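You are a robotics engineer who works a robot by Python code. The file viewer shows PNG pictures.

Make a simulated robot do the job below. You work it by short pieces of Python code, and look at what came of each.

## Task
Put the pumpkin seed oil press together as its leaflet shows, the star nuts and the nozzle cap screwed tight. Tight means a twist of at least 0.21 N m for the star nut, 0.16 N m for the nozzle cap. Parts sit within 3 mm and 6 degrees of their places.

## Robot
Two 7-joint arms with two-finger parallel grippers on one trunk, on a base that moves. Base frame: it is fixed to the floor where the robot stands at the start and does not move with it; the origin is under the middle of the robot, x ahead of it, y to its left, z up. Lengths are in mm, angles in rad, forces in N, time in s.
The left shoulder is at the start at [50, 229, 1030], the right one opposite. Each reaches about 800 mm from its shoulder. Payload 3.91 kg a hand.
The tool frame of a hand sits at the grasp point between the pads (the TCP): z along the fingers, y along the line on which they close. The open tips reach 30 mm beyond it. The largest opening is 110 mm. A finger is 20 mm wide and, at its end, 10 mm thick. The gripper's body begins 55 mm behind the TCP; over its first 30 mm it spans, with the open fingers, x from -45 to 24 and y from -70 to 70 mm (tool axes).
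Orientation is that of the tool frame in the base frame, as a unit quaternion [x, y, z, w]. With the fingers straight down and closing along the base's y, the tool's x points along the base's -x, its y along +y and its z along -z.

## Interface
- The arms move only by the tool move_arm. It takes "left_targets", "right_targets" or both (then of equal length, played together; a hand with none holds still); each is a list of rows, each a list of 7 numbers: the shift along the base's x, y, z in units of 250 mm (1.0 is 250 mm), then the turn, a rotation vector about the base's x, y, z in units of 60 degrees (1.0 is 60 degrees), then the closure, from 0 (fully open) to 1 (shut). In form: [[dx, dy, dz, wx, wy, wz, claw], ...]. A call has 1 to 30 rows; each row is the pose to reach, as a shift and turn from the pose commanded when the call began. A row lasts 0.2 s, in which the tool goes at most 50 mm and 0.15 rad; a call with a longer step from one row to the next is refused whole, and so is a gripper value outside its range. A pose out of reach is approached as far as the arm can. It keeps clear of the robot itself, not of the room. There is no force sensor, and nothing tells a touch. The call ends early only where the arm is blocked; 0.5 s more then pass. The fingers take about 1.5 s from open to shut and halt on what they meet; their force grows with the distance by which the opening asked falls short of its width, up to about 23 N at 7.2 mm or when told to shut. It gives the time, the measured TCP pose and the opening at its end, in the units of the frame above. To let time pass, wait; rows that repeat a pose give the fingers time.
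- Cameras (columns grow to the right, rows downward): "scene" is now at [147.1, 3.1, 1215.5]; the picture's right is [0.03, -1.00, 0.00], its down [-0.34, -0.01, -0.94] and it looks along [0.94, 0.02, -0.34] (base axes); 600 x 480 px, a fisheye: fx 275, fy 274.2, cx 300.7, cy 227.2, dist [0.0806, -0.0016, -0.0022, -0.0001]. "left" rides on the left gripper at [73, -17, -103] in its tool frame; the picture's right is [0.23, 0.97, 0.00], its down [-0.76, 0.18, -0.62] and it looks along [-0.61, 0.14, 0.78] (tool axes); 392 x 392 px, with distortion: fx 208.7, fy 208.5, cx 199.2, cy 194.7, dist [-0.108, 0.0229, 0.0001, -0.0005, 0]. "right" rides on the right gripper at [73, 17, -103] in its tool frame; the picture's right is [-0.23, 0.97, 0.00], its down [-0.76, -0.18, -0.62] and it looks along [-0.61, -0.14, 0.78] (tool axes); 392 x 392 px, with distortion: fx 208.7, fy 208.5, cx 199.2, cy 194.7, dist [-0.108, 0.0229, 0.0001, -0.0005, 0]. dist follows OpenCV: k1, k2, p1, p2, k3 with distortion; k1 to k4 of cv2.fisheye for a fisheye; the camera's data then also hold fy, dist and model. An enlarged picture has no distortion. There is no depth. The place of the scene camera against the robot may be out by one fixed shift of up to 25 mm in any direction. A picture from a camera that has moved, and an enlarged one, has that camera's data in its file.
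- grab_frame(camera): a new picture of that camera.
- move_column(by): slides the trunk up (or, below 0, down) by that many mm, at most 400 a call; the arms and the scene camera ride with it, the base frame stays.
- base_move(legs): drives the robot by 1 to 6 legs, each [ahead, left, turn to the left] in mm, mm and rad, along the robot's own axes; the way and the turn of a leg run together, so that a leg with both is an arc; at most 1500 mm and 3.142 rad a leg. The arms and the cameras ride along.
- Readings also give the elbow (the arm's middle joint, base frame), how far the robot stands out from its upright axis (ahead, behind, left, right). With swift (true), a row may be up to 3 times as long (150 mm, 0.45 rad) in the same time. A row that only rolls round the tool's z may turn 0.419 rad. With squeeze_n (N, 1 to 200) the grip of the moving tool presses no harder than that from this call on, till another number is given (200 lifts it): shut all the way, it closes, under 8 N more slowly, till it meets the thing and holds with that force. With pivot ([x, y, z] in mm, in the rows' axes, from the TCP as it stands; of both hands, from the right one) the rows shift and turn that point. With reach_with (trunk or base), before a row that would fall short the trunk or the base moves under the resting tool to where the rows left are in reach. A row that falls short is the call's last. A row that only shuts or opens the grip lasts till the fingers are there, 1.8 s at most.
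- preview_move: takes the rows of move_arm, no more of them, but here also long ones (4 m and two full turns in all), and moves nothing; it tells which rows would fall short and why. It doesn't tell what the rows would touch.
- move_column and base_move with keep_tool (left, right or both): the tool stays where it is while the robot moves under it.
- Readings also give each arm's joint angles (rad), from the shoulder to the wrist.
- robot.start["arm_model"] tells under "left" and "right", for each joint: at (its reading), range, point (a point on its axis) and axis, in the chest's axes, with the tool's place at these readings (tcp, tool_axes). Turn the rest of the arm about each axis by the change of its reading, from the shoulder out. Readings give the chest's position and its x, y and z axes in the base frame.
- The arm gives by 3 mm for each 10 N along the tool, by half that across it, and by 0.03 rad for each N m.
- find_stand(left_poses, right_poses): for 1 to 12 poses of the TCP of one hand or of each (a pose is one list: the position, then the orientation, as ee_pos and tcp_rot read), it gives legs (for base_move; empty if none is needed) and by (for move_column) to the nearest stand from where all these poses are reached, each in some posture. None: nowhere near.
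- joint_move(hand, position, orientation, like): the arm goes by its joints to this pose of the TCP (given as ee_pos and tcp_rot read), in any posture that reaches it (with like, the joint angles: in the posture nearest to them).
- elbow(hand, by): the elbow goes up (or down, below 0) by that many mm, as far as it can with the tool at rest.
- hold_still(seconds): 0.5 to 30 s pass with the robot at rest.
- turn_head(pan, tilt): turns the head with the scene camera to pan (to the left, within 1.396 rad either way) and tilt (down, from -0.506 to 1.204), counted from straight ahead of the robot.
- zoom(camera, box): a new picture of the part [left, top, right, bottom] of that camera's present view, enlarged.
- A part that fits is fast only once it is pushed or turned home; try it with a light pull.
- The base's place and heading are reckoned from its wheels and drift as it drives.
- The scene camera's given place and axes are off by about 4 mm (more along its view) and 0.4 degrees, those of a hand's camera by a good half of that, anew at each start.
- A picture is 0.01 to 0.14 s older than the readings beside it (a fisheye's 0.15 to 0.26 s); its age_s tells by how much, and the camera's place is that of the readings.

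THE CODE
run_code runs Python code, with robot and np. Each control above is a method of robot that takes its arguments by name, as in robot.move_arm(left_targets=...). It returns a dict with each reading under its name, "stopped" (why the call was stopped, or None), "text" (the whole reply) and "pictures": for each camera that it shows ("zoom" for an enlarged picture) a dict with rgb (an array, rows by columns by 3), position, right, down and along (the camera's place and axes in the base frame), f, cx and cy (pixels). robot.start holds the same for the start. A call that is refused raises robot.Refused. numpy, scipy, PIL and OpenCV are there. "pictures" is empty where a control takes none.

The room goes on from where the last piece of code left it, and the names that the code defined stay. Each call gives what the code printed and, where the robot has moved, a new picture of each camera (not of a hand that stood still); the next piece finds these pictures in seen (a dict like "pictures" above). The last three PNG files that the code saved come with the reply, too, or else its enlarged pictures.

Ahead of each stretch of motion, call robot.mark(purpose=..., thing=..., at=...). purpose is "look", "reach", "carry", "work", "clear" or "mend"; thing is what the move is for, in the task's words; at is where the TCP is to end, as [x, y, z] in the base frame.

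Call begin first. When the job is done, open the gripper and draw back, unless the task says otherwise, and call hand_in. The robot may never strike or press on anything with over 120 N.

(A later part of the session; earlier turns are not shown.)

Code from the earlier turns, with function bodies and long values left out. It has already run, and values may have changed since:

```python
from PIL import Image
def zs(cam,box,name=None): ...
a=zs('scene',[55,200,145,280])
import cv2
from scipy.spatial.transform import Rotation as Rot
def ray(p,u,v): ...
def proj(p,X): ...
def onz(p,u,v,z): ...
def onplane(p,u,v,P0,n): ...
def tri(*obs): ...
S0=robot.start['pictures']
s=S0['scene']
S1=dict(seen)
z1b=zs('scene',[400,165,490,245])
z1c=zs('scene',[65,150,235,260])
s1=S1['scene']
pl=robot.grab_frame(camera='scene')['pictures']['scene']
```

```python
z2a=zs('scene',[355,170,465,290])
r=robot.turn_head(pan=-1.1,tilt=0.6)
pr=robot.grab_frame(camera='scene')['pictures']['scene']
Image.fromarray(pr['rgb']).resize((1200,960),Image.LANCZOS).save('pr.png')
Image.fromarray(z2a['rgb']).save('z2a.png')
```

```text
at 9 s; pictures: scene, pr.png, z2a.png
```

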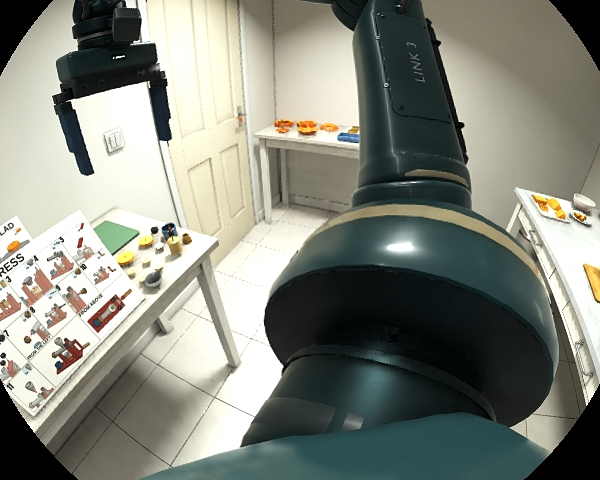

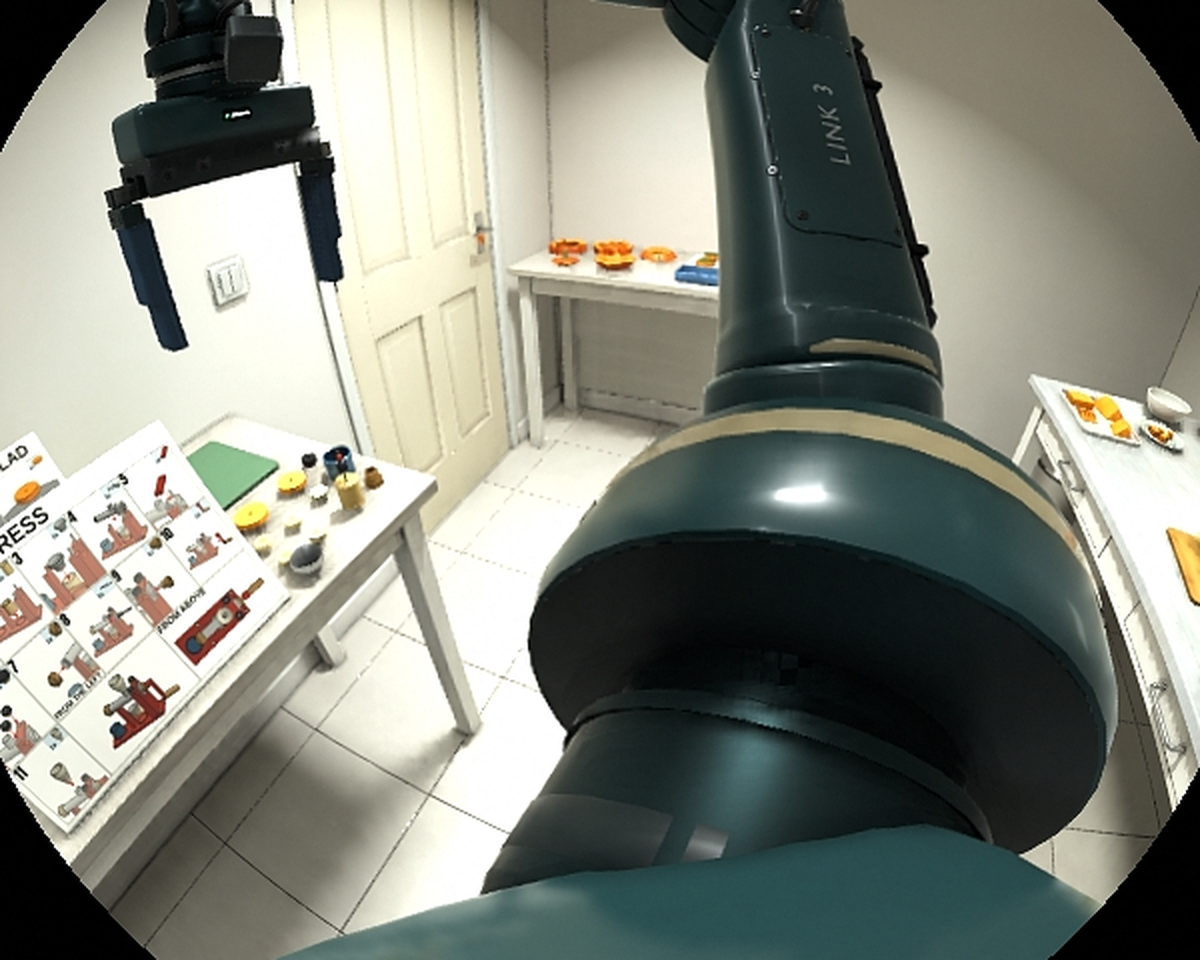

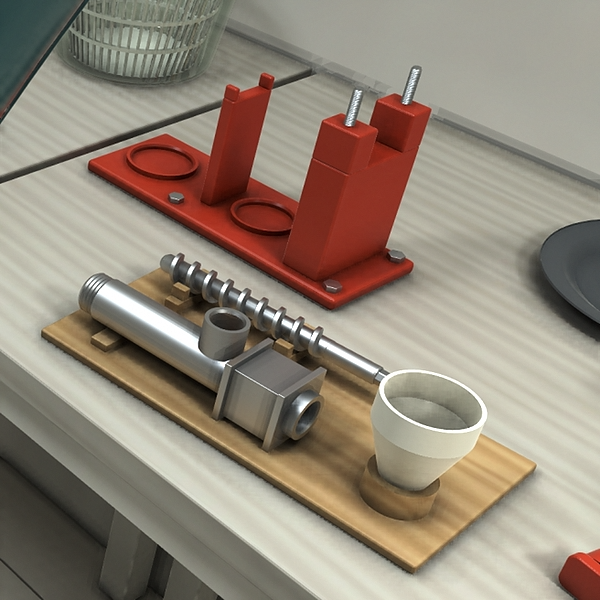

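```python
pts={'stud1':((355,140),(196,190),(358,91)),'stud2':((426,114),(225,158),(417,67)),'FL':((50,386),(66,322),(88,163)),'FR':((470,376),(297,313),(332,303)),'BR':((550,318),(327,266),(412,263)),
'ear1':((210,208),(120,224),(232,87)),'ear2':((261,188),(141,205),(267,75)),'ring1':((177,345),(122,293),(162,160)),'b1':((210,369),(149,310),(176,197)),'b2':((457,362),(286,302),(333,285)),'b3':((526,314),(311,266),(396,254))}
TH=0.093
U=np.array([np.cos(TH),np.sin(TH),0]); V=np.array([-np.sin(TH),np.cos(TH),0]); Z=np.array([0,0,1.])
def uv(X): X=np.array(X); return np.array([X@U,X@V,X[2]])
def xy(u,v,z): return u*U+v*V+z*Z
for k,(p0,p1,p2) in pts.items():
    X,e=tri((a,*p0),(z1c,*p1),(z2a,*p2)); X2,e2=tri((a,*p0),(z1c,*p1)); print(k,uv(X),e,uv(X2),e2)
print('ring2',uv(onz(z2a,267,215,866)),uv(onz(z2a,162,160,866)))
o,d=ray(S0['left'],245,1); print(o,d,[o+d*(z-o[2])/d[2] for z in (100,200,300)])
```

```text
stud1 [ 893.6  551.3 1021.1] [2.6, 4.7, 3.8] [ 866.9  529.8 1030.1] [0.6, 0.6]
stud2 [ 972.9  557.1 1019.3] [1.9, 4.0, 3.2] [ 948.1  538.9 1026.8] [0.0, 0.0]
FL [887.6 786.6 855.9] [2.2, 3.0, 2.8] [868.7 764.6 867.3] [0.1, 0.1]
FR [887.6 517.1 853.2] [3.4, 5.4, 4.5] [853.4 490.9 872.9] [0.7, 0.7]
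BR [997.9 522.  848.9] [2.0, 5.7, 4.4] [960.8 497.3 867.2] [0.6, 0.6]
ear1 [918.7 674.4 969.5] [2.2, 4.1, 3.4] [894.  651.  979.4] [0.1, 0.1]
ear2 [961.1 673.4 970.2] [2.2, 4.3, 3.5] [934.5 649.6 980.2] [0.0, 0.0]
ring1 [938.6 745.6 861.4] [1.8, 3.9, 3.0] [914.9 722.2 873.5] [0.7, 0.7]
b1 [899.2 692.7 860.4] [1.7, 3.5, 2.6] [878.7 672.9 871.3] [0.8, 0.8]
b2 [899.  529.5 860.7] [1.4, 3.1, 2.4] [879.7 514.9 871.1] [0.3, 0.3]
b3 [982.3 530.3 859.6] [2.3, 4.2, 3.4] [953.6 510.8 873.5] [0.8, 0.8]
ring2 [936.9 627.2 866. ] [934.9 744.8 866. ]
[ 333.2   79.  1178. ] [-0.2  0.1 -1. ] [array([160.8, 227.3, 100. ]), array([176.8, 213.6, 200. ]), array([192.8, 199.8, 300. ])]
at 9 s; pictures: none, as the robot has not moved
```

```python
for c in ('left','right'):
    print(c,[onz(S1[c],u,0,150)[:2] for u in (0,100,200,300,391)])
Image.fromarray(np.vstack([S0['left']['rgb'][:60],S1['left']['rgb'][:60],S1['right']['rgb'][:60]])).resize((1176,540)).save('t.png')
def quat(R): return Rot.from_matrix(R).as_quat()
def Rdown(yaw): # fingers down, camera toward the robot when yaw = heading
    return Rot.from_euler('z',yaw).as_matrix()@np.array([[-1,0,0],[0,1,0],[0,0,-1.]])
for n,(u,v) in dict(strainer=(423,232),bush=(469,218),blue=(458,203),nut=(446,189),pear=(456,222)).items(): print(n,uv(onz(s1,u,v,852)))
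print(robot.find_stand(left_poses=[list(xy(663,-433,880))+list(quat(Rdown(TH)))],right_poses=[list(xy(803,-647,890))+list(quat(Rdown(TH)))]))
```

```text
left [array([ 369.1, -885.9]), array([ 274.3, -412.6]), array([178.1,  47.6]), array([ 58.1, 502.9]), array([-58.2, 928.2])]
right [array([  -83.2, -1158.2]), array([  46. , -677.3]), array([ 168.1, -207.5]), array([265.9, 269.2]), array([353.5, 716.9])]
strainer [ 658.9 -432.8  852. ]
bush [ 706.7 -635.8  852. ]
blue [ 788.1 -637.4  852. ]
nut [ 873.9 -633.   852. ]
pear [ 692.  -572.7  852. ]
{'stopped': None, 'text': 'legs: [[375.0, -300.0, 0.0]]\nby: 0.0', 'legs': [[375.0, -300.0, 0.0]], 'by': 0.0, 'pictures': {}}
at 9 s; pictures: scene, t.png
```

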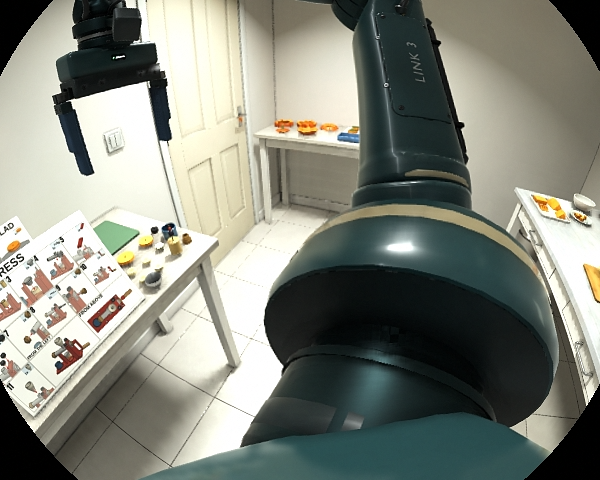

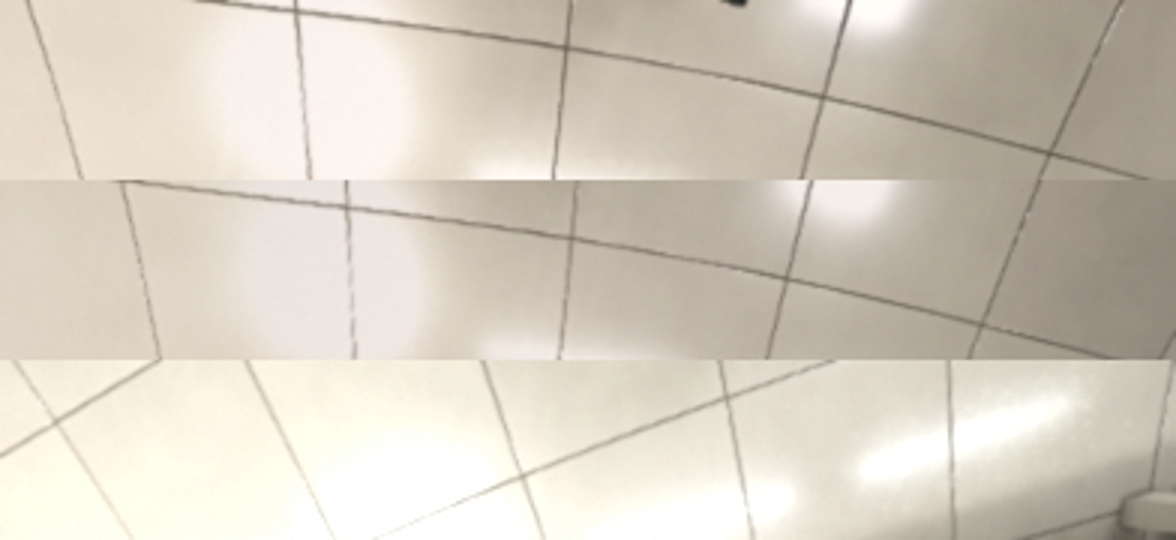

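```python
ST={}
def upd(r):
    for k,v in r.items():
        if k not in('pictures','text'): ST[k]=v
    if r.get('stopped'): print('STOPPED',r['stopped'])
    return r
upd(r)
def base_pose(): return np.array(ST['robot x, y, heading'],float)
def leg_to(x,y,th,cur=None):
    c=base_pose() if cur is None else cur; d=np.array([x-c[0],y-c[1]]); cs,sn=np.cos(c[2]),np.sin(c[2])
    db=np.array([cs*d[0]+sn*d[1],-sn*d[0]+cs*d[1]]); w=th-c[2]
    M=np.eye(2) if abs(w)<1e-6 else np.array([[np.sin(w),-(1-np.cos(w))],[1-np.cos(w),np.sin(w)]])/w
    l=np.linalg.solve(M,db); return [float(l[0]),float(l[1]),float(w)]
def goto(u,v,th=None,**kw):
    P=xy(u,v,0); return upd(robot.base_move(legs=[leg_to(P[0],P[1],TH if th is None else th)],**kw))
robot.mark(purpose='reach',thing='blue cup and strainer',at=list(xy(750,-850,1345)))
upd(robot.turn_head(pan=0.0,tilt=0.95))
r=goto(350,-580); print(r['text'])
```

```text
STOPPED stopped in leg 1: the robot was blocked (the scanner: something stands in the base's way); the commanded pose is now the measured one
time_s: 20.2
left_ee_pos: [786.9, -405.9, 1304.4]
left_tcp_rot: [-0.047, 0.999, 0.0, 0.0]
left_width: 110.3
left_joint angles: [1.963, 0.478, -1.314, 1.635, -1.164, 1.963, -1.855]
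left_elbow: [665.9, -155.4, 1373.4]
right_ee_pos: [814.3, -767.8, 1345.1]
right_tcp_rot: [-0.046, 0.999, 0.0, 0.0]
right_width: 110.1
right_joint angles: [-0.316, 2.454, 0.698, 1.635, -0.728, 1.672, -2.571]
right_elbow: [571.3, -941.5, 1489.8]
trunk travel left (down, up): [-480.0, 23.0]
robot x, y, heading: [391.0, -542.0, 0.093]
stands out: [450.0, 295.0, 421.0, 490.0]
chest position: [391.8, -538.4, 1260.7]
chest axes: [[0.9958, 0.0919, 0.0], [-0.0919, 0.9958, 0.0], [0.0, 0.0, 1.0]]
head pan, tilt: [0.0, 0.951]
stopped in leg 1: the robot was blocked (the scanner: something stands in the base's way); the commanded pose is now the measured one
at 20 s; pictures: scene, right, left
```

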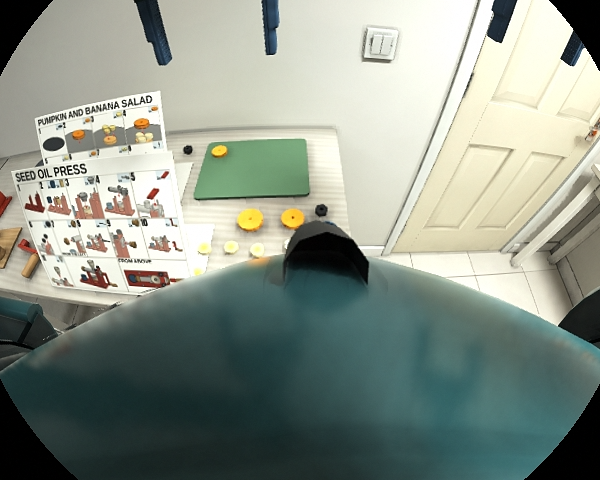

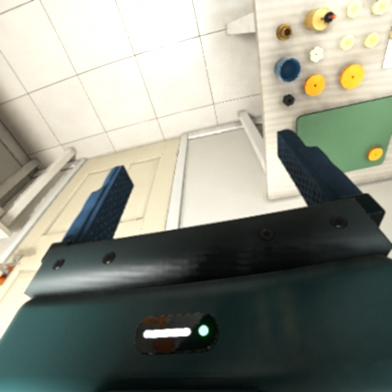

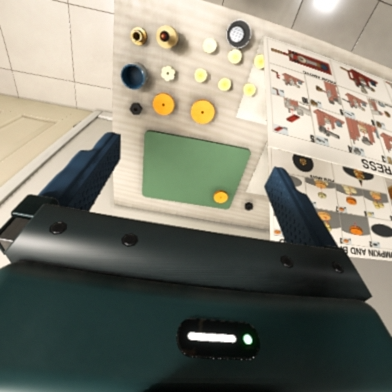

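```python
S2=dict(seen)
z3a=zs('scene',[140,120,240,220])
z3b=zs('left',[200,110,320,240])
z3c=zs('left',[110,10,270,130])
print(uv(onz(S2['scene'],188,152,852)),uv(onz(S2['left'],249,206,860)))
print(S2['scene']['position'])
```

```text
[1130.  -215.4  852. ] [1107.1 -213.1  860. ]
[ 508.9 -528.1 1380.7]
at 20 s; pictures: 037_zoom.png, 038_zoom.png, 039_zoom.png
```

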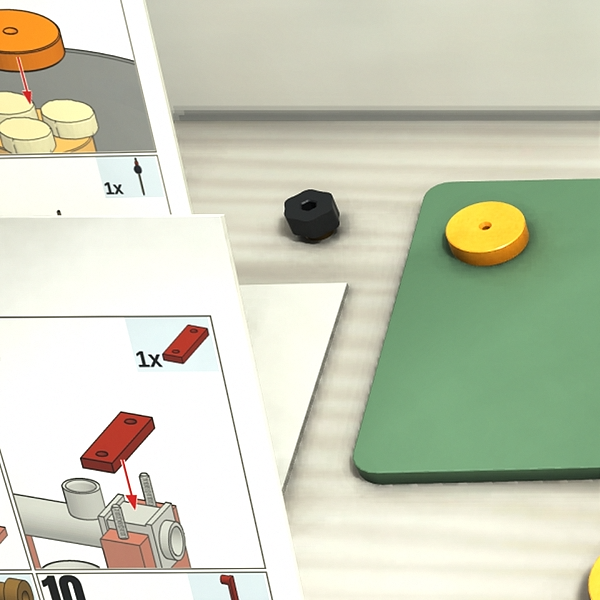

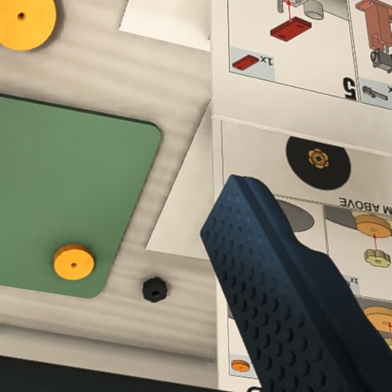

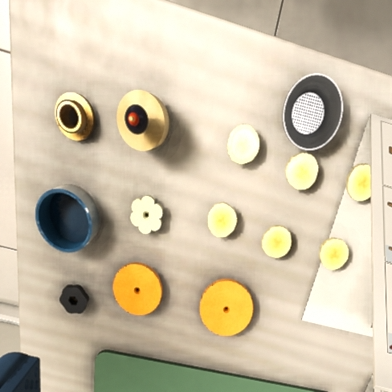

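```python
from scipy.optimize import least_squares
from scipy.ndimage import map_coordinates, gaussian_filter
def frame(cam): return robot.grab_frame(camera=cam)['pictures'][cam]
def look(cam,X,size,base=None):
    p=base if base is not None else frame(cam)
    H,W=p['rgb'].shape[:2]; c=proj(p,X); d=np.linalg.norm(np.array(X)-p['position'])
    h=max(size/d*p['f']/2,W/12 if cam!='scene' else 45); h=min(h,min(W,H)/2-1)
    cx=np.clip(c[0],h,W-h); cy=np.clip(c[1],h,H-h)
    return robot.zoom(camera=cam,box=[int(round(cx-h)),int(round(cy-h)),int(round(cx-h))+int(2*h),int(round(cy-h))+int(2*h)])['pictures']['zoom']
def circ(c,r,n=(0,0,1),a0=0,a1=2*np.pi,N=72,e1=None):
    n=np.array(n,float); n/=np.linalg.norm(n)
    if e1 is None: e1=U if abs(n@U)<0.9 else V
    e1=e1-n*(e1@n); e1/=np.linalg.norm(e1); e2=np.cross(n,e1); t=np.linspace(a0,a1,N)
    return np.array(c)+r*(np.outer(np.cos(t),e1)+np.outer(np.sin(t),e2))
def draw(p,curves=(),size=780,grid=True,gain=1.0,gamma=1.0):
    H,W=p['rgb'].shape[:2]; k=size/W
    src=p['rgb']
    if gain!=1 or gamma!=1: src=np.clip(((src/255.)*gain)**gamma*255,0,255).astype(np.uint8)
    im=cv2.resize(src,(size,int(H*k)),interpolation=cv2.INTER_CUBIC).copy()
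    if grid:
        for t in range(0,W,50):
            x=int((t+.5)*k); cv2.line(im,(x,0),(x,8),(255,0,255),1); cv2.putText(im,str(t),(x+2,18),0,.4,(255,0,255),1)
            if t<H: cv2.line(im,(0,x),(8,x),(255,0,255),1); cv2.putText(im,str(t),(10,x+4),0,.4,(255,0,255),1)
    cols=[(0,255,0),(0,255,255),(255,0,255),(255,255,0),(0,128,255)]
    for i,cv in enumerate(curves):
        q=np.atleast_2d(proj(p,cv)); q=np.clip(((q+.5)*k-.5),-5000,5000)
        if len(q)==1: cv2.drawMarker(im,tuple(int(round(x)) for x in q[0]),cols[i%5],0,12,1)
        else: cv2.polylines(im,[(q*16).astype(np.int32)],False,cols[i%5],1,cv2.LINE_AA,4)
    return im
def save(name,*ims):
    h=max(i.shape[0] for i in ims)
    Image.fromarray(np.hstack([np.pad(i,((0,h-i.shape[0]),(0,0),(0,0))) for i in ims])).save(name)
cupL=look('left',xy(790,-637,875),110,S2['left']); cupR=look('right',xy(790,-637,875),110,S2['right'])
strL=look('left',xy(659,-433,865),110,S2['left'])
save('a.png',draw(cupL),draw(cupR)); save('b.png',draw(strL),draw(z1b))
print('white corner',uv(tri((z3a,348,284),(z3b,146,248))[0]), 'nut2',uv(tri((z3a,309,204),(z3b,157,293))[0]))
```

```text
white corner [1027.4 -268.9  894. ] nut2 [1070.3 -243.4  913.6]
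at 20 s; pictures: a.png, b.png
```

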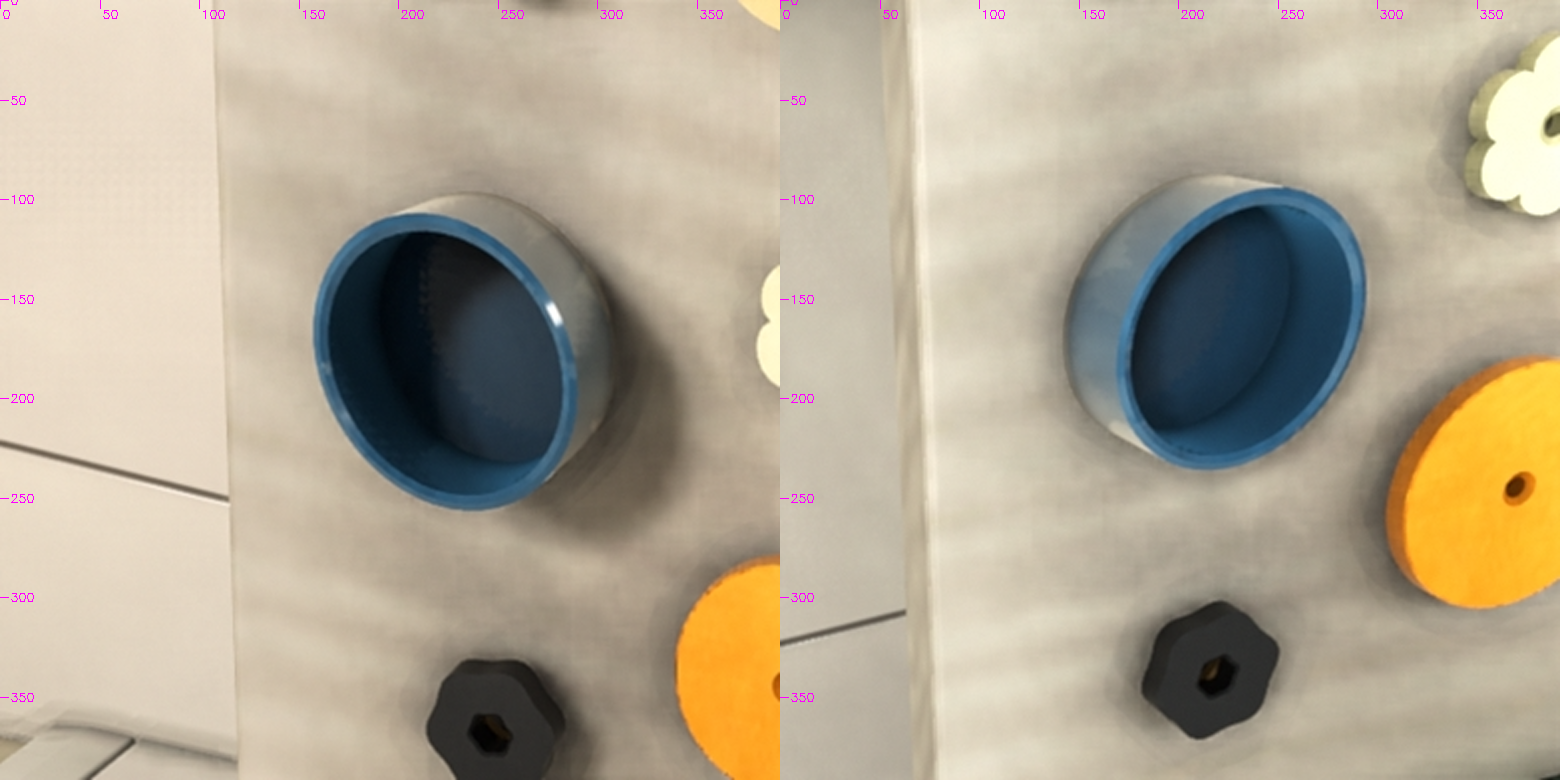

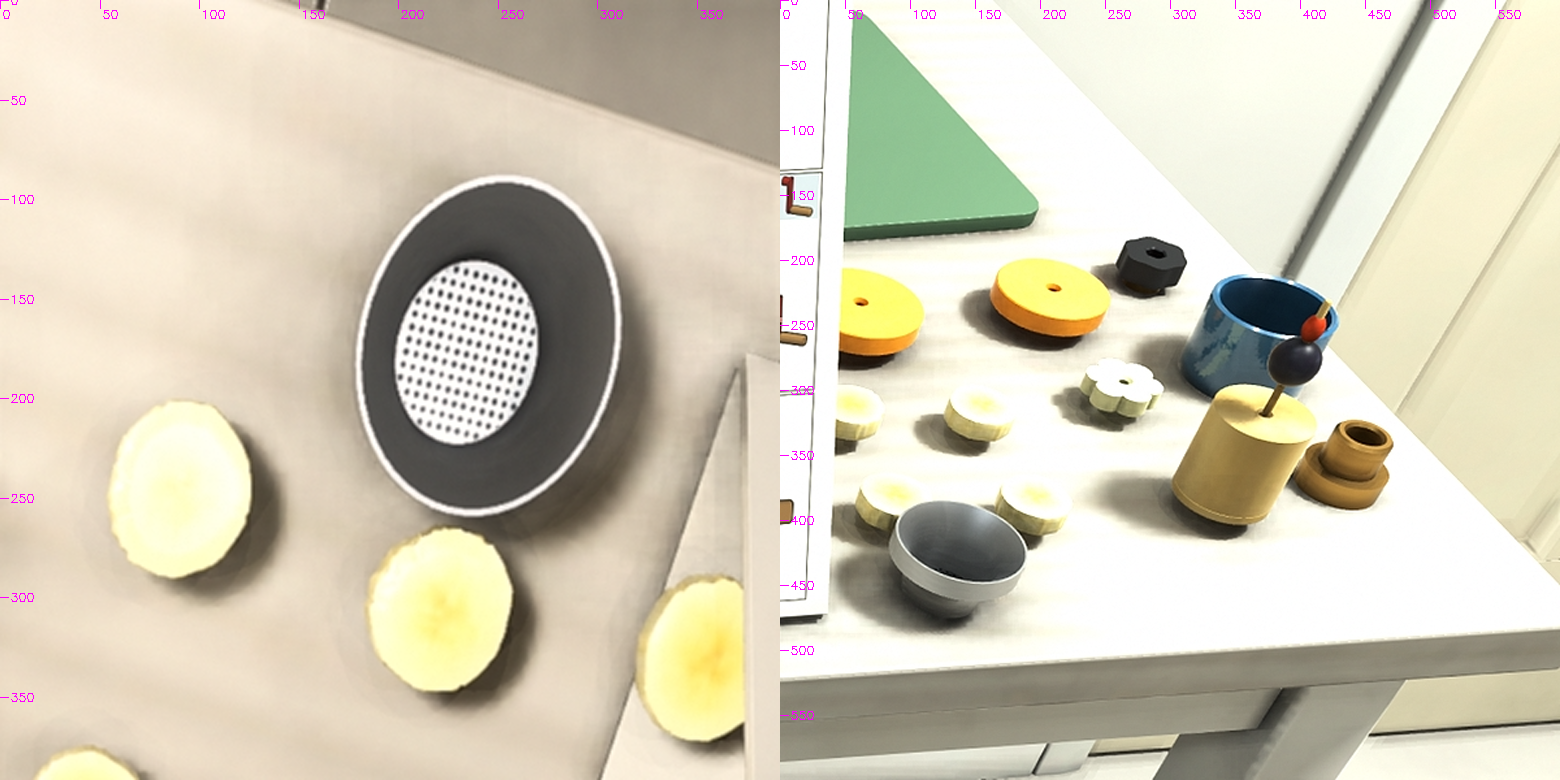

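```python
def D(p,x,y,size=780):
    k=size/p['rgb'].shape[1]; x=x%size; return (p,(x+.5)/k-.5,(y+.5)/k-.5)
def dist_to_curve(q,pt):
    a=q[:-1]; b=q[1:]; ab=b-a; t=np.clip(((pt-a)*ab).sum(1)/np.maximum((ab*ab).sum(1),1e-12),0,1); d=a+ab*t[:,None]-pt
    i=np.argmin((d*d).sum(1)); s=np.sign(ab[i,0]*d[i,1]-ab[i,1]*d[i,0]); return np.linalg.norm(d[i])*(s if s else 1)
def fitpicks(model,x0,picks,prior=None):
    # picks: list of (curve index, pic, u, v)
    def res(x):
        cs=model(x); cache={}; o=[]
        for i,p,u,v in picks:
            key=(i,id(p))
            if key not in cache: cache[key]=np.atleast_2d(proj(p,cs[i]))
            q=cache[key]; sc=np.linalg.norm(np.atleast_2d(cs[i])[0]-p['position'])/p['f']
            if len(q)==1: o+=list((q[0]-[u,v])*sc)
            else: o.append(dist_to_curve(q,np.array([u,v]))*sc)
        if prior is not None: o+=list(prior(x))
        return np.array(o)
    s=least_squares(res,np.array(x0,float),diff_step=1e-6,x_scale=1.0); return s.x,np.sqrt(np.mean(s.fun**2))
def edgepts(p,curve,w=4,sig=1.0,sign=0,minf=0.3):
    q=proj(p,curve); t=np.gradient(q,axis=0); t/=np.linalg.norm(t,axis=1)[:,None]+1e-9; n=np.stack([t[:,1],-t[:,0]],1)
    key='_g%.1f'%sig
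    if key not in p: p[key]=gaussian_filter(p['rgb'].astype(float),(sig,sig,0))
    g=p[key]; H,W=g.shape[:2]; s=np.arange(-w-.5,w+.51,.25); out=[]
    for qi,ni in zip(q,n):
        if not(w+2<qi[0]<W-w-2 and w+2<qi[1]<H-w-2): continue
        P=qi+np.outer(s,ni); val=np.stack([map_coordinates(g[...,c],[P[:,1],P[:,0]],order=3,prefilter=False) for c in range(3)],1)
        dv=np.gradient(val,axis=0); m=np.linalg.norm(dv,axis=1) if sign==0 else sign*dv.sum(1)
        j=np.argmax(m[1:-1])+1
        if j in(1,len(s)-2): continue
        den=m[j-1]-2*m[j]+m[j+1]; off=0.5*(m[j-1]-m[j+1])/den if den<0 else 0
        out.append((*(qi+ni*(s[j]+.25*off)),m[j]))
    if not out: return []
    out=np.array(out); return out[out[:,2]>minf*np.median(out[:,2])][:,:2]
def fitedges(model,x0,views,ws=(5,3,2),prior=None,sig=1.0,fs=0.3):
    # views: list of (curve index, pic)
    x=np.array(x0,float)
    for w in ws:
        cs=model(x); E=[(i,p,np.array(edgepts(p,cs[i],w,sig))) for i,p in views]; E=[e for e in E if len(e[2])]
        def res(x):
            cs=model(x); o=[]
            for i,p,P in E:
                q=proj(p,cs[i]); sc=np.linalg.norm(cs[i][0]-p['position'])/p['f']
                a=q[:-1]; ab=q[1:]-a; L=np.maximum((ab*ab).sum(1),1e-12)
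                dd=P[:,None,:]-a[None]; t=np.clip((dd*ab).sum(2)/L,0,1); e=dd-t[...,None]*ab; j=np.argmin((e*e).sum(2),1); k=np.arange(len(P))
                o+=list((ab[j,0]*dd[k,j,1]-ab[j,1]*dd[k,j,0])/np.sqrt(L[j])*sc)
            if prior is not None: o+=list(prior(x))
            return np.array(o)
        s=least_squares(res,x,loss='soft_l1',f_scale=fs,diff_step=None); x=s.x
    return x,float(np.median(np.abs(s.fun)))
mc=lambda x:[circ(xy(*x[:3]),x[3])]
pk=[(0,*D(cupL,*q)) for q in [(314,330),(420,212),(577,385),(470,510),(360,450),(520,262)]]+[(0,*D(cupR,*q)) for q in [(1366,285),(1275,187),(1118,365),(1205,469),(1320,410),(1170,235)]]
x,e=fitpicks(mc,[790,-637,890,28],pk); print(x,e)
x,e=fitedges(mc,x,[(0,cupL),(0,cupR)],ws=(2,2)); print('cup rim',x,e); cup=x
mb=lambda x:[circ(xy(cup[0],cup[1],x[0]),cup[3])]
xb,e=fitpicks(mb,[850],[(0,*D(cupL,*q)) for q in [(470,192),(560,228),(612,330)]]+[(0,*D(cupR,*q)) for q in [(1064,340),(1110,230),(1210,176)]]); print('cup bottom',xb,e)
print('nut1',[uv(tri(D(cupL,490,735),D(cupR,1217,677))[0])],tri(D(cupL,490,735),D(cupR,1217,677))[1])
save('a.png',draw(cupL,mc(cup)+mb(xb)),draw(cupR,mc(cup)+mb(xb)))
```

```text
[ 776.6 -625.3  891.4   26.9] 0.9248368718922523
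cup rim [ 776.  -625.3  891.2   26.9] 0.1081182439385228
cup bottom [853.3] 0.7938933067436257
nut1 [array([ 857.4, -618.8,  868.2])] [0.7, 0.7]
at 20 s; pictures: a.png
```

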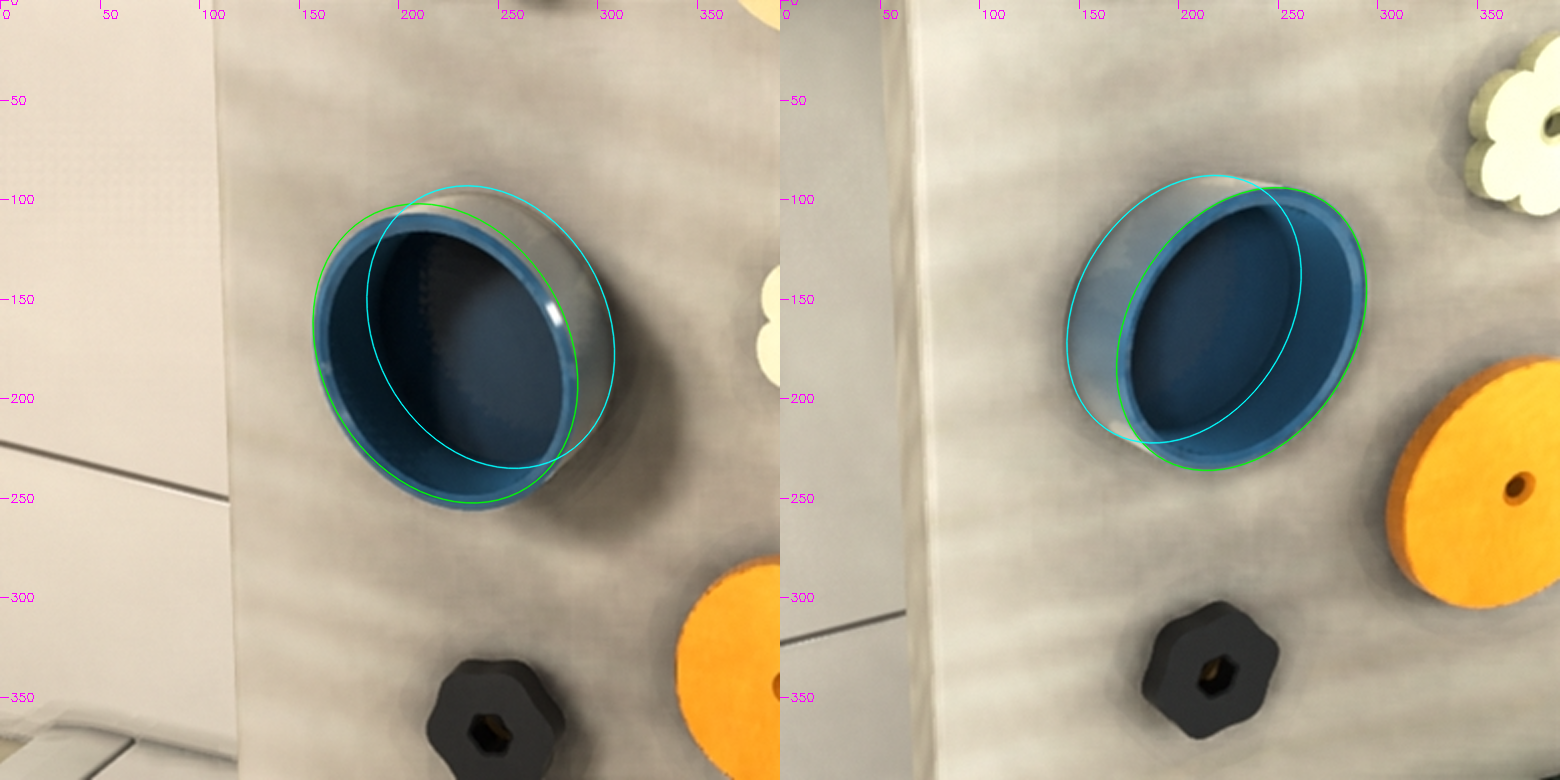

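```python
# strainer shape from the earlier scene zoom (foot on table)
ms=lambda x:[circ(xy(x[0],x[1],x[2]),x[3]),circ(xy(x[0],x[1],851),x[4]),circ(xy(x[0],x[1],x[5]),x[3])]
pk=[(0,*D(z1b,*q)) for q in [(892,533),(940,502),(1000,520),(1026,556),(980,581),(920,565)]]+[(1,*D(z1b,*q)) for q in [(915,603),(945,617),(975,611)]]+[(2,*D(z1b,*q)) for q in [(893,562),(930,588),(975,599),(1012,586)]]
x,e=fitpicks(ms,[659,-433,878,27,16,870],pk); print(x,e)
m2=lambda y:[circ(xy(y[0],y[1],x[2]),y[2])]
y,e=fitpicks(m2,[650,-425,27],[(0,*D(strL,*q)) for q in [(505,175),(622,320),(470,517),(355,370),(400,235),(575,460)]]); print(y,e); strn=np.array([y[0],y[1],x[2]])
print('mesh',uv(onz(*D(strL,467,352),853)))
print('leaflet corner',uv(onz(*D(strL,745,357),855)), uv(onz(z3c,372,113,855)))
print('skewer',uv(tri((S2['left'],165.5,36),(S2['right'],331,18))[0]))
save('a.png',draw(strL,m2(y)),draw(z1b,ms(x)))

def pose(h): return np.array(ST[h+'_ee_pos'],float),Rot.from_quat(ST[h+'_tcp_rot']).as_matrix()
WID={'left':110.,'right':110.}
def plan(h,wps,sm=2.0,start=None):
    p0,R0=pose(h) if start is None else start
    P=[p0];Rs=[Rot.from_matrix(R0)];W=[WID[h]];T=[0.]
    for w in wps:
        p=np.array(w.get('p',P[-1]),float)+np.array(w.get('d',(0,0,0)),float); R=Rot.from_matrix(w['R']) if 'R' in w else Rs[-1]; wd=w.get('w',W[-1])
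        t=max(np.linalg.norm(p-P[-1])/w.get('v',44),(R*Rs[-1].inv()).magnitude()/w.get('om',0.14),w.get('t',0),1e-3)
        P.append(p);Rs.append(R);W.append(wd);T.append(T[-1]+t)
    P=np.array(P);T=np.array(T)
    from scipy.spatial.transform import Slerp
    sl=Slerp(T,Rot.concatenate(Rs)); n=int(np.ceil(T[-1]+sm-1e-6)); sc=(T[-1]+sm)/n; rows=[]; prev=np.zeros(3)
    for i in range(1,n+1):
        ts=np.clip(i*sc-np.linspace(0,sm,21),0,T[-1])
        p=np.array([np.interp(ts,T,P[:,k]).mean() for k in range(3)]); R=sl(ts).mean(); wd=np.interp(ts,T,W).mean()
        rows.append((p,R,wd))
    return (p0,Rs[0]),rows
def torows(org,rows):
    out=[];prev=np.zeros(3)
    for p,R,wd in rows:
        rv=(R*org[1].inv()).as_rotvec(); a=np.linalg.norm(rv)
        if a>1e-6:
            alt=rv*(a-2*np.pi)/a
            if np.linalg.norm(alt-prev)<np.linalg.norm(rv-prev): rv=alt
        prev=rv; out.append([*((p-org[0])/250),*(rv/(np.pi/3)),float(np.clip(1-wd/110,0,1))])
    return [[float(x) for x in r] for r in out]
def rep():
    for h in('left','right'):
        p,R=pose(h); print(h,'uvz',uv(p),'w',ST[h+'_width'],'zdir',np.round(uv(R[:,2]),3).tolist(),'xdir',np.round(uv(R[:,0]),3).tolist(),'j',ST[h+'_joint angles'],'elb',uv(ST[h+'_elbow']))
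    print('t',ST['time_s'],'chest',uv(ST['chest position']))
def go(left=None,right=None,sm=2.0,preview=False,quiet=False,**kw):
    pl={h:plan(h,w,sm) for h,w in(('left',left),('right',right)) if w}
    n=max(len(v[1]) for v in pl.values())
    for h in pl: pl[h][1].extend([pl[h][1][-1]]*(n-len(pl[h][1])))
    if preview:
        idx=sorted(set(np.linspace(0,n-1,min(n,30)).round().astype(int)))
        r=robot.preview_move(**{h+'_targets':torows(v[0],[v[1][i] for i in idx]) for h,v in pl.items()}); print(n,'rows:',r['text']); return r
    org={h:v[0] for h,v in pl.items()}
    for i in range(0,n,30):
        r=upd(robot.move_arm(**{h+'_targets':torows(org[h],v[1][i:i+30]) for h,v in pl.items()},**kw))
        for h,v in pl.items(): last=v[1][min(i+29,n-1)]; org[h]=(last[0],last[1]); WID[h]=last[2]
        extra=[l for l in r['text'].split('\n') if not any(l.startswith(k) for k in ST) and not l.startswith('at ')]
        if extra: print('NOTE',extra)
        if r.get('stopped') or any('short' in l for l in extra): break
    if not quiet: rep()
    return r
def grip(h,w,**kw):
    r=upd(robot.move_arm(**{h+'_targets':[[0,0,0,0,0,0,float(np.clip(1-w/110,0,1))]]},**kw)); WID[h]=w; print(h,'width',ST[h+'_width']); return r
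def RD(deg): return Rdown(TH+np.radians(deg))
go(left=[dict(p=xy(760,-540,1150),R=RD(60)),dict(p=xy(776,-625,1000),R=RD(90),w=78),dict(p=xy(776,-625,905))],preview=True)
go(right=[dict(p=xy(680,-560,1130),R=RD(-50)),dict(p=xy(650,-425,990),R=RD(-90),w=72),dict(p=xy(650,-425,900))],preview=True)
```

```text
[ 667.6 -430.2  877.1   26.1   18.5  868.5] 0.6444326809251198
[ 645.3 -416.6   26.2] 0.12734966178315715
mesh [ 644.9 -417.3  853. ]
leaflet corner [ 632.6 -361.2  855. ] [ 631.5 -360.3  855. ]
skewer [ 683.3 -557.4  937.3]
16 rows: every row is in reach
18 rows: right hand would fall short: row 7, 8, 9, 10, 11, 12, 13, 14, 15, 16, 17, 18 (row 7: joint 1, 2 at its end (1 is at the shoulder); short by 23.0 mm and 0.052 rad; another posture of the arm reaches the last pose; with reach_with the robot looks for a place from which the rows are in reach)
at 20 s; pictures: scene, a.png
```

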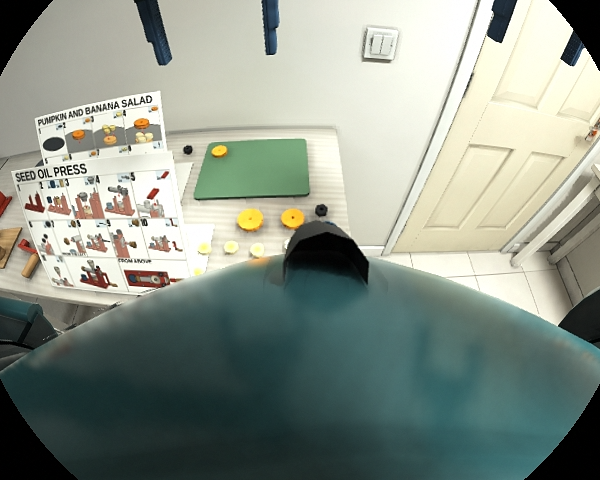

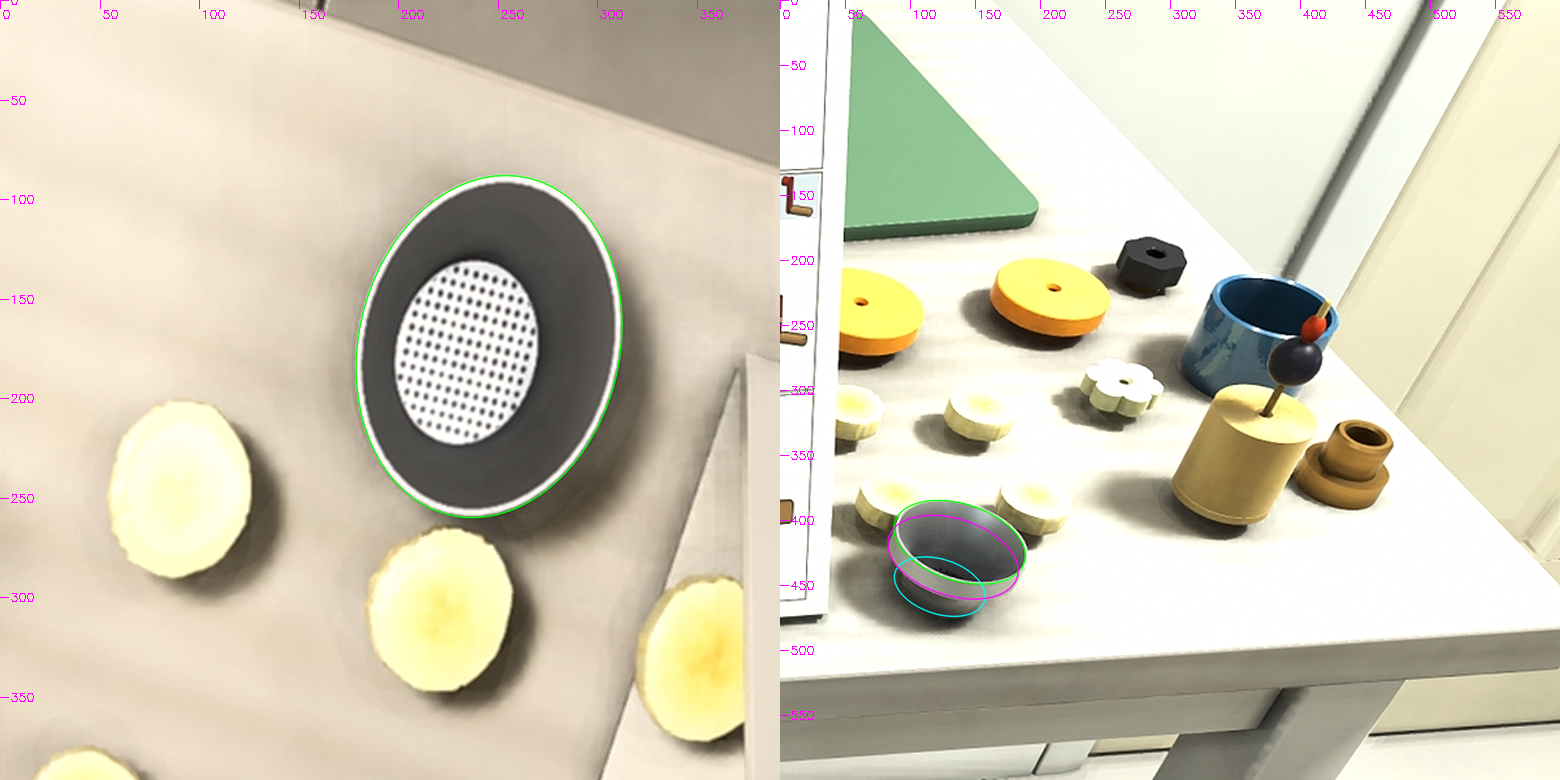

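```python
AM=robot.start['arm_model']
def fk(h,q):
    m=AM[h]; R=np.eye(3); t=np.zeros(3); pts=[]; axs=[]
    for i in range(7):
        a=np.array(m['axis'][i],float); a/=np.linalg.norm(a); p=np.array(m['point'][i],float)
        pts.append(R@p+t); axs.append(R@a)
        Ri=Rot.from_rotvec(a*(q[i]-m['at'][i])).as_matrix(); t=t+R@(p-Ri@p); R=R@Ri
    return R@np.array(m['tcp'])+t,R@np.array(m['tool_axes']).T,np.array(pts),np.array(axs)
LIM=np.array(AM['left']['range'])
def chest(st=None):
    if st is None: return np.array(ST['chest position'],float),np.array(ST['chest axes'],float).T
    u,v,th,z=st; return xy(u,v,z),Rot.from_euler('z',TH+np.radians(th)).as_matrix()
def ik(h,p,R,q0,st=None,it=60):
    c,Rc=chest(st); p=Rc.T@(p-c); R=Rc.T@R; q=np.array(q0,float)
    for _ in range(it):
        pp,RR,pts,axs=fk(h,q); e=np.r_[(p-pp)/200,Rot.from_matrix(R@RR.T).as_rotvec()]
        if np.linalg.norm(e)<2e-3: return q
        J=np.vstack([np.cross(axs,pp-pts).T/200,axs.T]); dq=J.T@np.linalg.solve(J@J.T+0.004*np.eye(6),e)
        q=np.clip(q+dq*min(1,0.5/np.abs(dq).max()),LIM[:,0],LIM[:,1])
    return None
rng=np.random.default_rng(0)
def sols(h,p,R,st=None,n=60,show=6,natural=True):
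    out=[]; c,Rc=chest(st)
    for _ in range(n):
        q0=rng.uniform(LIM[:,0],LIM[:,1]); 
        if natural: q0[0]=rng.uniform(0,2); q0[1]=rng.uniform(0,1.2)
        q=ik(h,p,R,q0,st)
        if q is not None and (q[1]<1.45 or not natural):
            mg=np.minimum(q-LIM[:,0],LIM[:,1]-q); out.append((mg.min(),q,uv(c+Rc@fk(h,q)[2][3])))
    out.sort(key=lambda t:-t[0]); keep=[]
    for o in out:
        if all(np.abs(o[1]-k[1]).max()>0.3 for k in keep): keep.append(o)
    for m,q,e in keep[:show]: print(' margin %.2f'%m,np.round(q,2).tolist(),'elbow',e)
    if not keep and show: print(' none')
    return keep
c,Rc=chest()
for h in('left','right'):
    pp,RR,pts,_=fk(h,ST[h+'_joint angles']); print(c+Rc@pp,ST[h+'_ee_pos'],np.linalg.norm(pts[3]-pts[1]),np.linalg.norm(pts[5]-pts[3]))
print('R strainer'); k=sols('right',xy(645,-417,900),RD(-90))
print('R strainer pre'); k=sols('right',xy(645,-430,1020),RD(-90))
print('L cup'); k=sols('left',xy(776,-625,905),RD(90))
print('L strainer'); k=sols('left',xy(645,-417,900),RD(90))
print('R cup'); k=sols('right',xy(776,-625,905),RD(-90))
```

```text
[ 786.6 -405.1 1306. ] [786.9, -405.9, 1304.4] 310.6153382918616 300.7073992368326
[ 813.7 -767.5 1347. ] [814.3, -767.8, 1345.1] 310.6565046598536 300.68654855359864
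R strainer
 margin 0.19 [1.0, -0.21, -1.58, 1.4, -2.14, 1.58, 0.04] elbow [ 640.6 -717.6 1097.6]
 margin 0.15 [0.71, -0.25, -1.3, 1.4, -2.51, 1.8, -0.16] elbow [ 585.8 -707.4 1038.8]
 margin 0.10 [0.54, -0.31, -1.14, 1.4, 0.38, -1.88, 2.82] elbow [ 545.5 -690.9 1015.6]
 margin 0.09 [1.43, -0.31, -2.01, 1.4, -1.64, 1.16, 0.18] elbow [ 675.8 -690.1 1212.2]
 margin 0.04 [1.53, -0.36, -2.11, 1.4, 1.62, -1.05, -2.96] elbow [ 673.6 -676.9 1238.7]
 margin 0.00 [0.47, -0.34, -1.07, 1.4, -2.86, 1.9, -0.39] elbow [ 528.9 -682.5 1009.7]
R strainer pre
 margin 0.22 [1.3, -0.18, -1.51, 1.6, -1.84, 1.68, 0.18] elbow [ 680.8 -727.2 1181.1]
 margin 0.16 [1.77, -0.24, -1.89, 1.6, -1.38, 1.21, 0.2] elbow [ 682.2 -710.1 1313. ]
 margin 0.08 [1.55, -0.19, -1.71, 1.6, 1.54, -1.44, -2.92] elbow [ 690.7 -724.5 1250.7]
 margin 0.06 [1.02, -0.23, -1.29, 1.6, -2.14, 1.95, 0.06] elbow [ 646.6 -713.4 1109.5]
L cup
 margin 0.46 [1.18, 0.06, -1.59, 1.33, -1.95, 1.44, -0.28] elbow [ 677.  -344.6 1141. ]
 margin 0.42 [1.41, 0.02, -1.91, 1.33, -1.65, 1.2, -0.22] elbow [ 695.5 -356.1 1204.2]
 margin 0.28 [0.91, 0.02, -1.22, 1.33, 0.85, -1.68, 2.72] elbow [ 639.9 -357.4 1076.3]
 margin 0.22 [1.7, -0.16, -2.35, 1.33, -1.17, 0.85, -0.29] elbow [ 693.  -408.3 1286.5]
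 margin 0.15 [0.67, -0.13, -0.86, 1.33, 0.43, -1.85, 2.48] elbow [ 589.6 -398.4 1028.8]
 margin 0.15 [0.67, -0.13, -0.86, 1.33, -2.71, 1.85, -0.66] elbow [ 589.3 -398.5 1028.6]
L strainer
 margin 0.32 [1.31, 0.79, -1.94, 2.19, -2.06, 1.25, -0.05] elbow [ 612.4 -136.7 1194.3]
 margin 0.31 [1.58, 0.67, -2.25, 2.19, -2.0, 1.03, 0.06] elbow [ 643.  -163.1 1251.3]
 margin 0.24 [0.45, 0.71, -0.97, 2.19, 0.78, -1.77, 2.71] elbow [ 507.  -153.7 1044.3]
 margin 0.19 [0.38, 0.68, -0.9, 2.19, -2.4, 1.81, -0.48] elbow [ 496.5 -161.8 1032.2]
 margin 0.03 [1.81, 0.46, -2.53, 2.19, 1.19, -0.76, -2.93] elbow [ 668.5 -215.2 1312. ]
 margin 0.02 [1.04, 0.83, -1.64, 2.19, 1.01, -1.42, 2.99] elbow [ 582.7 -128.1 1146.4]
R cup
 margin 0.55 [1.5, 0.31, -2.02, 1.59, -1.66, 1.11, -0.26] elbow [ 689.3 -878.9 1230.8]
 margin 0.34 [0.89, 0.33, -1.2, 1.59, -2.21, 1.67, -0.47] elbow [ 626.  -885.  1076.8]
 margin 0.27 [0.8, 0.3, -1.09, 1.59, 0.84, -1.74, 2.62] elbow [ 613.6 -875.2 1058.1]
 margin 0.10 [0.59, 0.14, -0.77, 1.59, 0.52, -1.91, 2.4] elbow [ 573.2 -830.6 1011.6]
 margin 0.09 [0.58, 0.13, -0.75, 1.59, -2.64, 1.92, -0.76] elbow [ 570.5 -827.1 1009.2]
 margin 0.08 [1.82, 0.05, -2.49, 1.59, 1.93, -0.7, 2.81] elbow [ 694.7 -806.6 1320.3]
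at 20 s; pictures: none, as the robot has not moved
```

```python
robot.mark(purpose='reach',thing='strainer',at=list(xy(645,-417,900)))
go(left=[dict(p=xy(660,-445,1110),R=RD(60),w=80),dict(p=xy(645,-418,965),R=RD(68),w=68)])
robot.mark(purpose='reach',thing='blue cup',at=list(xy(776,-625,905)))
k=sols('right',xy(776,-635,1030),RD(-90),show=3)
try:
    r=upd(robot.joint_move(hand='right',position=list(xy(776,-635,1030)),orientation=list(quat(RD(-90))),like=[1.4,0.35,-1.6,1.7,-1.8,1.55,-0.2])); print(r['text'])
except robot.Refused as e: print('refused',e)
rep()
```

```text
left uvz [ 643.7 -417.2  966.7] w 69.0 zdir [0.003, 0.002, -1.0] xdir [-0.379, -0.926, -0.003] j [1.66, 0.778, -2.066, 2.316, -1.833, 1.213, -0.387] elb [ 622.2 -141.7 1265.8]
right uvz [ 739.3 -840.  1345.3] w 110.1 zdir [0.0, 0.0, -1.0] xdir [-1.0, 0.001, -0.0] j [-0.314, 2.461, 0.702, 1.62, -0.723, 1.684, -2.576] elb [ 480.9 -983.5 1488.4]
t 23.3 chest [ 340.5 -573.1 1254.7]
 margin 0.69 [1.72, 0.42, -1.86, 1.75, -1.47, 1.32, -0.27] elbow [ 679.1 -910.4 1292.1]
 margin 0.37 [1.38, 0.44, -1.45, 1.75, -1.73, 1.64, -0.28] elbow [ 674.1 -917.4 1203. ]
 margin 0.17 [1.24, 0.42, -1.28, 1.75, 1.3, -1.77, 2.83] elbow [ 667.7 -910.2 1165.9]
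refused it found no way there; nothing moved
left uvz [ 643.7 -417.2  966.7] w 69.0 zdir [0.003, 0.002, -1.0] xdir [-0.379, -0.926, -0.003] j [1.66, 0.778, -2.066, 2.316, -1.833, 1.213, -0.387] elb [ 622.2 -141.7 1265.8]
right uvz [ 739.3 -840.  1345.3] w 110.1 zdir [0.0, 0.0, -1.0] xdir [-1.0, 0.001, -0.0] j [-0.314, 2.461, 0.702, 1.62, -0.723, 1.684, -2.576] elb [ 480.9 -983.5 1488.4]
t 23.3 chest [ 340.5 -573.1 1254.7]
at 23 s; pictures: scene, left
```

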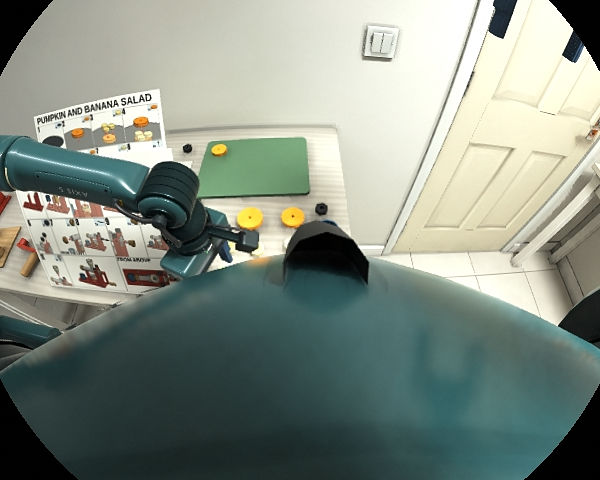

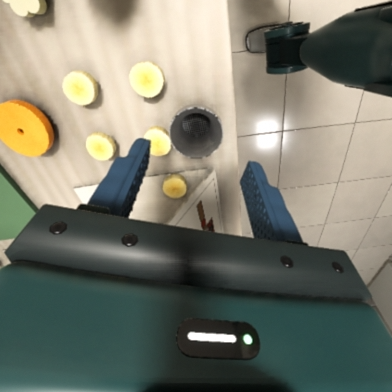

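```python
L3=seen['left']
s3=look('left',xy(660,-420,870),130,L3); b3=zs('left',[230,0,392,162])
m2=lambda y:[circ(xy(y[0],y[1],y[2]),y[3])]
y,e=fitedges(m2,[645,-417,877,26.2],[(0,s3)],ws=(10,4,2),prior=lambda y:[(y[3]-26.2)*10]); print(y,e)
save('a.png',draw(s3,m2(y)),draw(b3))
go(right=[dict(p=xy(776,-660,1100),R=RD(-70)),dict(p=xy(776,-625,1000),R=RD(-90),w=72),dict(p=xy(776,-625,905))],preview=True)
q0=np.array(ST['right_joint angles']); c,Rc=chest()
for q1 in ([1.38,0.44,-1.45,1.75,-1.73,1.64,-0.28],):
    for t in np.linspace(0,1,9):
        pp,RR,pts,_=fk('right',q0+(np.array(q1)-q0)*t); print(round(t,2),uv(c+Rc@pp),uv(Rc@RR[:,2]))
```

```text
[ 648.7 -412.9  871.2   26.2] 0.19809348613217742
16 rows: right hand would fall short: row 9, 10, 11, 12, 13, 14, 15, 16 (row 9: joint 1, 2 at its end (1 is at the shoulder); short by 8.0 mm and 0.035 rad; another posture of the arm reaches the last pose; with reach_with the robot looks for a place from which the rows are in reach)
0.0 [ 739.4 -840.1 1346.1] [ 0. -0. -1.]
0.12 [ 724.  -956.5 1327.5] [ 0.1  0.1 -1. ]
0.25 [  705.  -1029.1  1266.1] [ 0.1  0.2 -1. ]
0.38 [  703.7 -1043.9  1182. ] [ 0.1  0.3 -0.9]
0.5 [  723.7 -1002.1  1103.2] [-0.   0.4 -0.9]
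0.62 [ 753.1 -918.3 1050.2] [-0.1  0.4 -0.9]
0.75 [ 775.2 -814.6 1027. ] [-0.2  0.4 -0.9]
0.88 [ 781.1 -714.  1024.5] [-0.2  0.2 -1. ]
1.0 [ 774.6 -633.9 1029.5] [-0.  0. -1.]
at 23 s; pictures: scene, a.png
```

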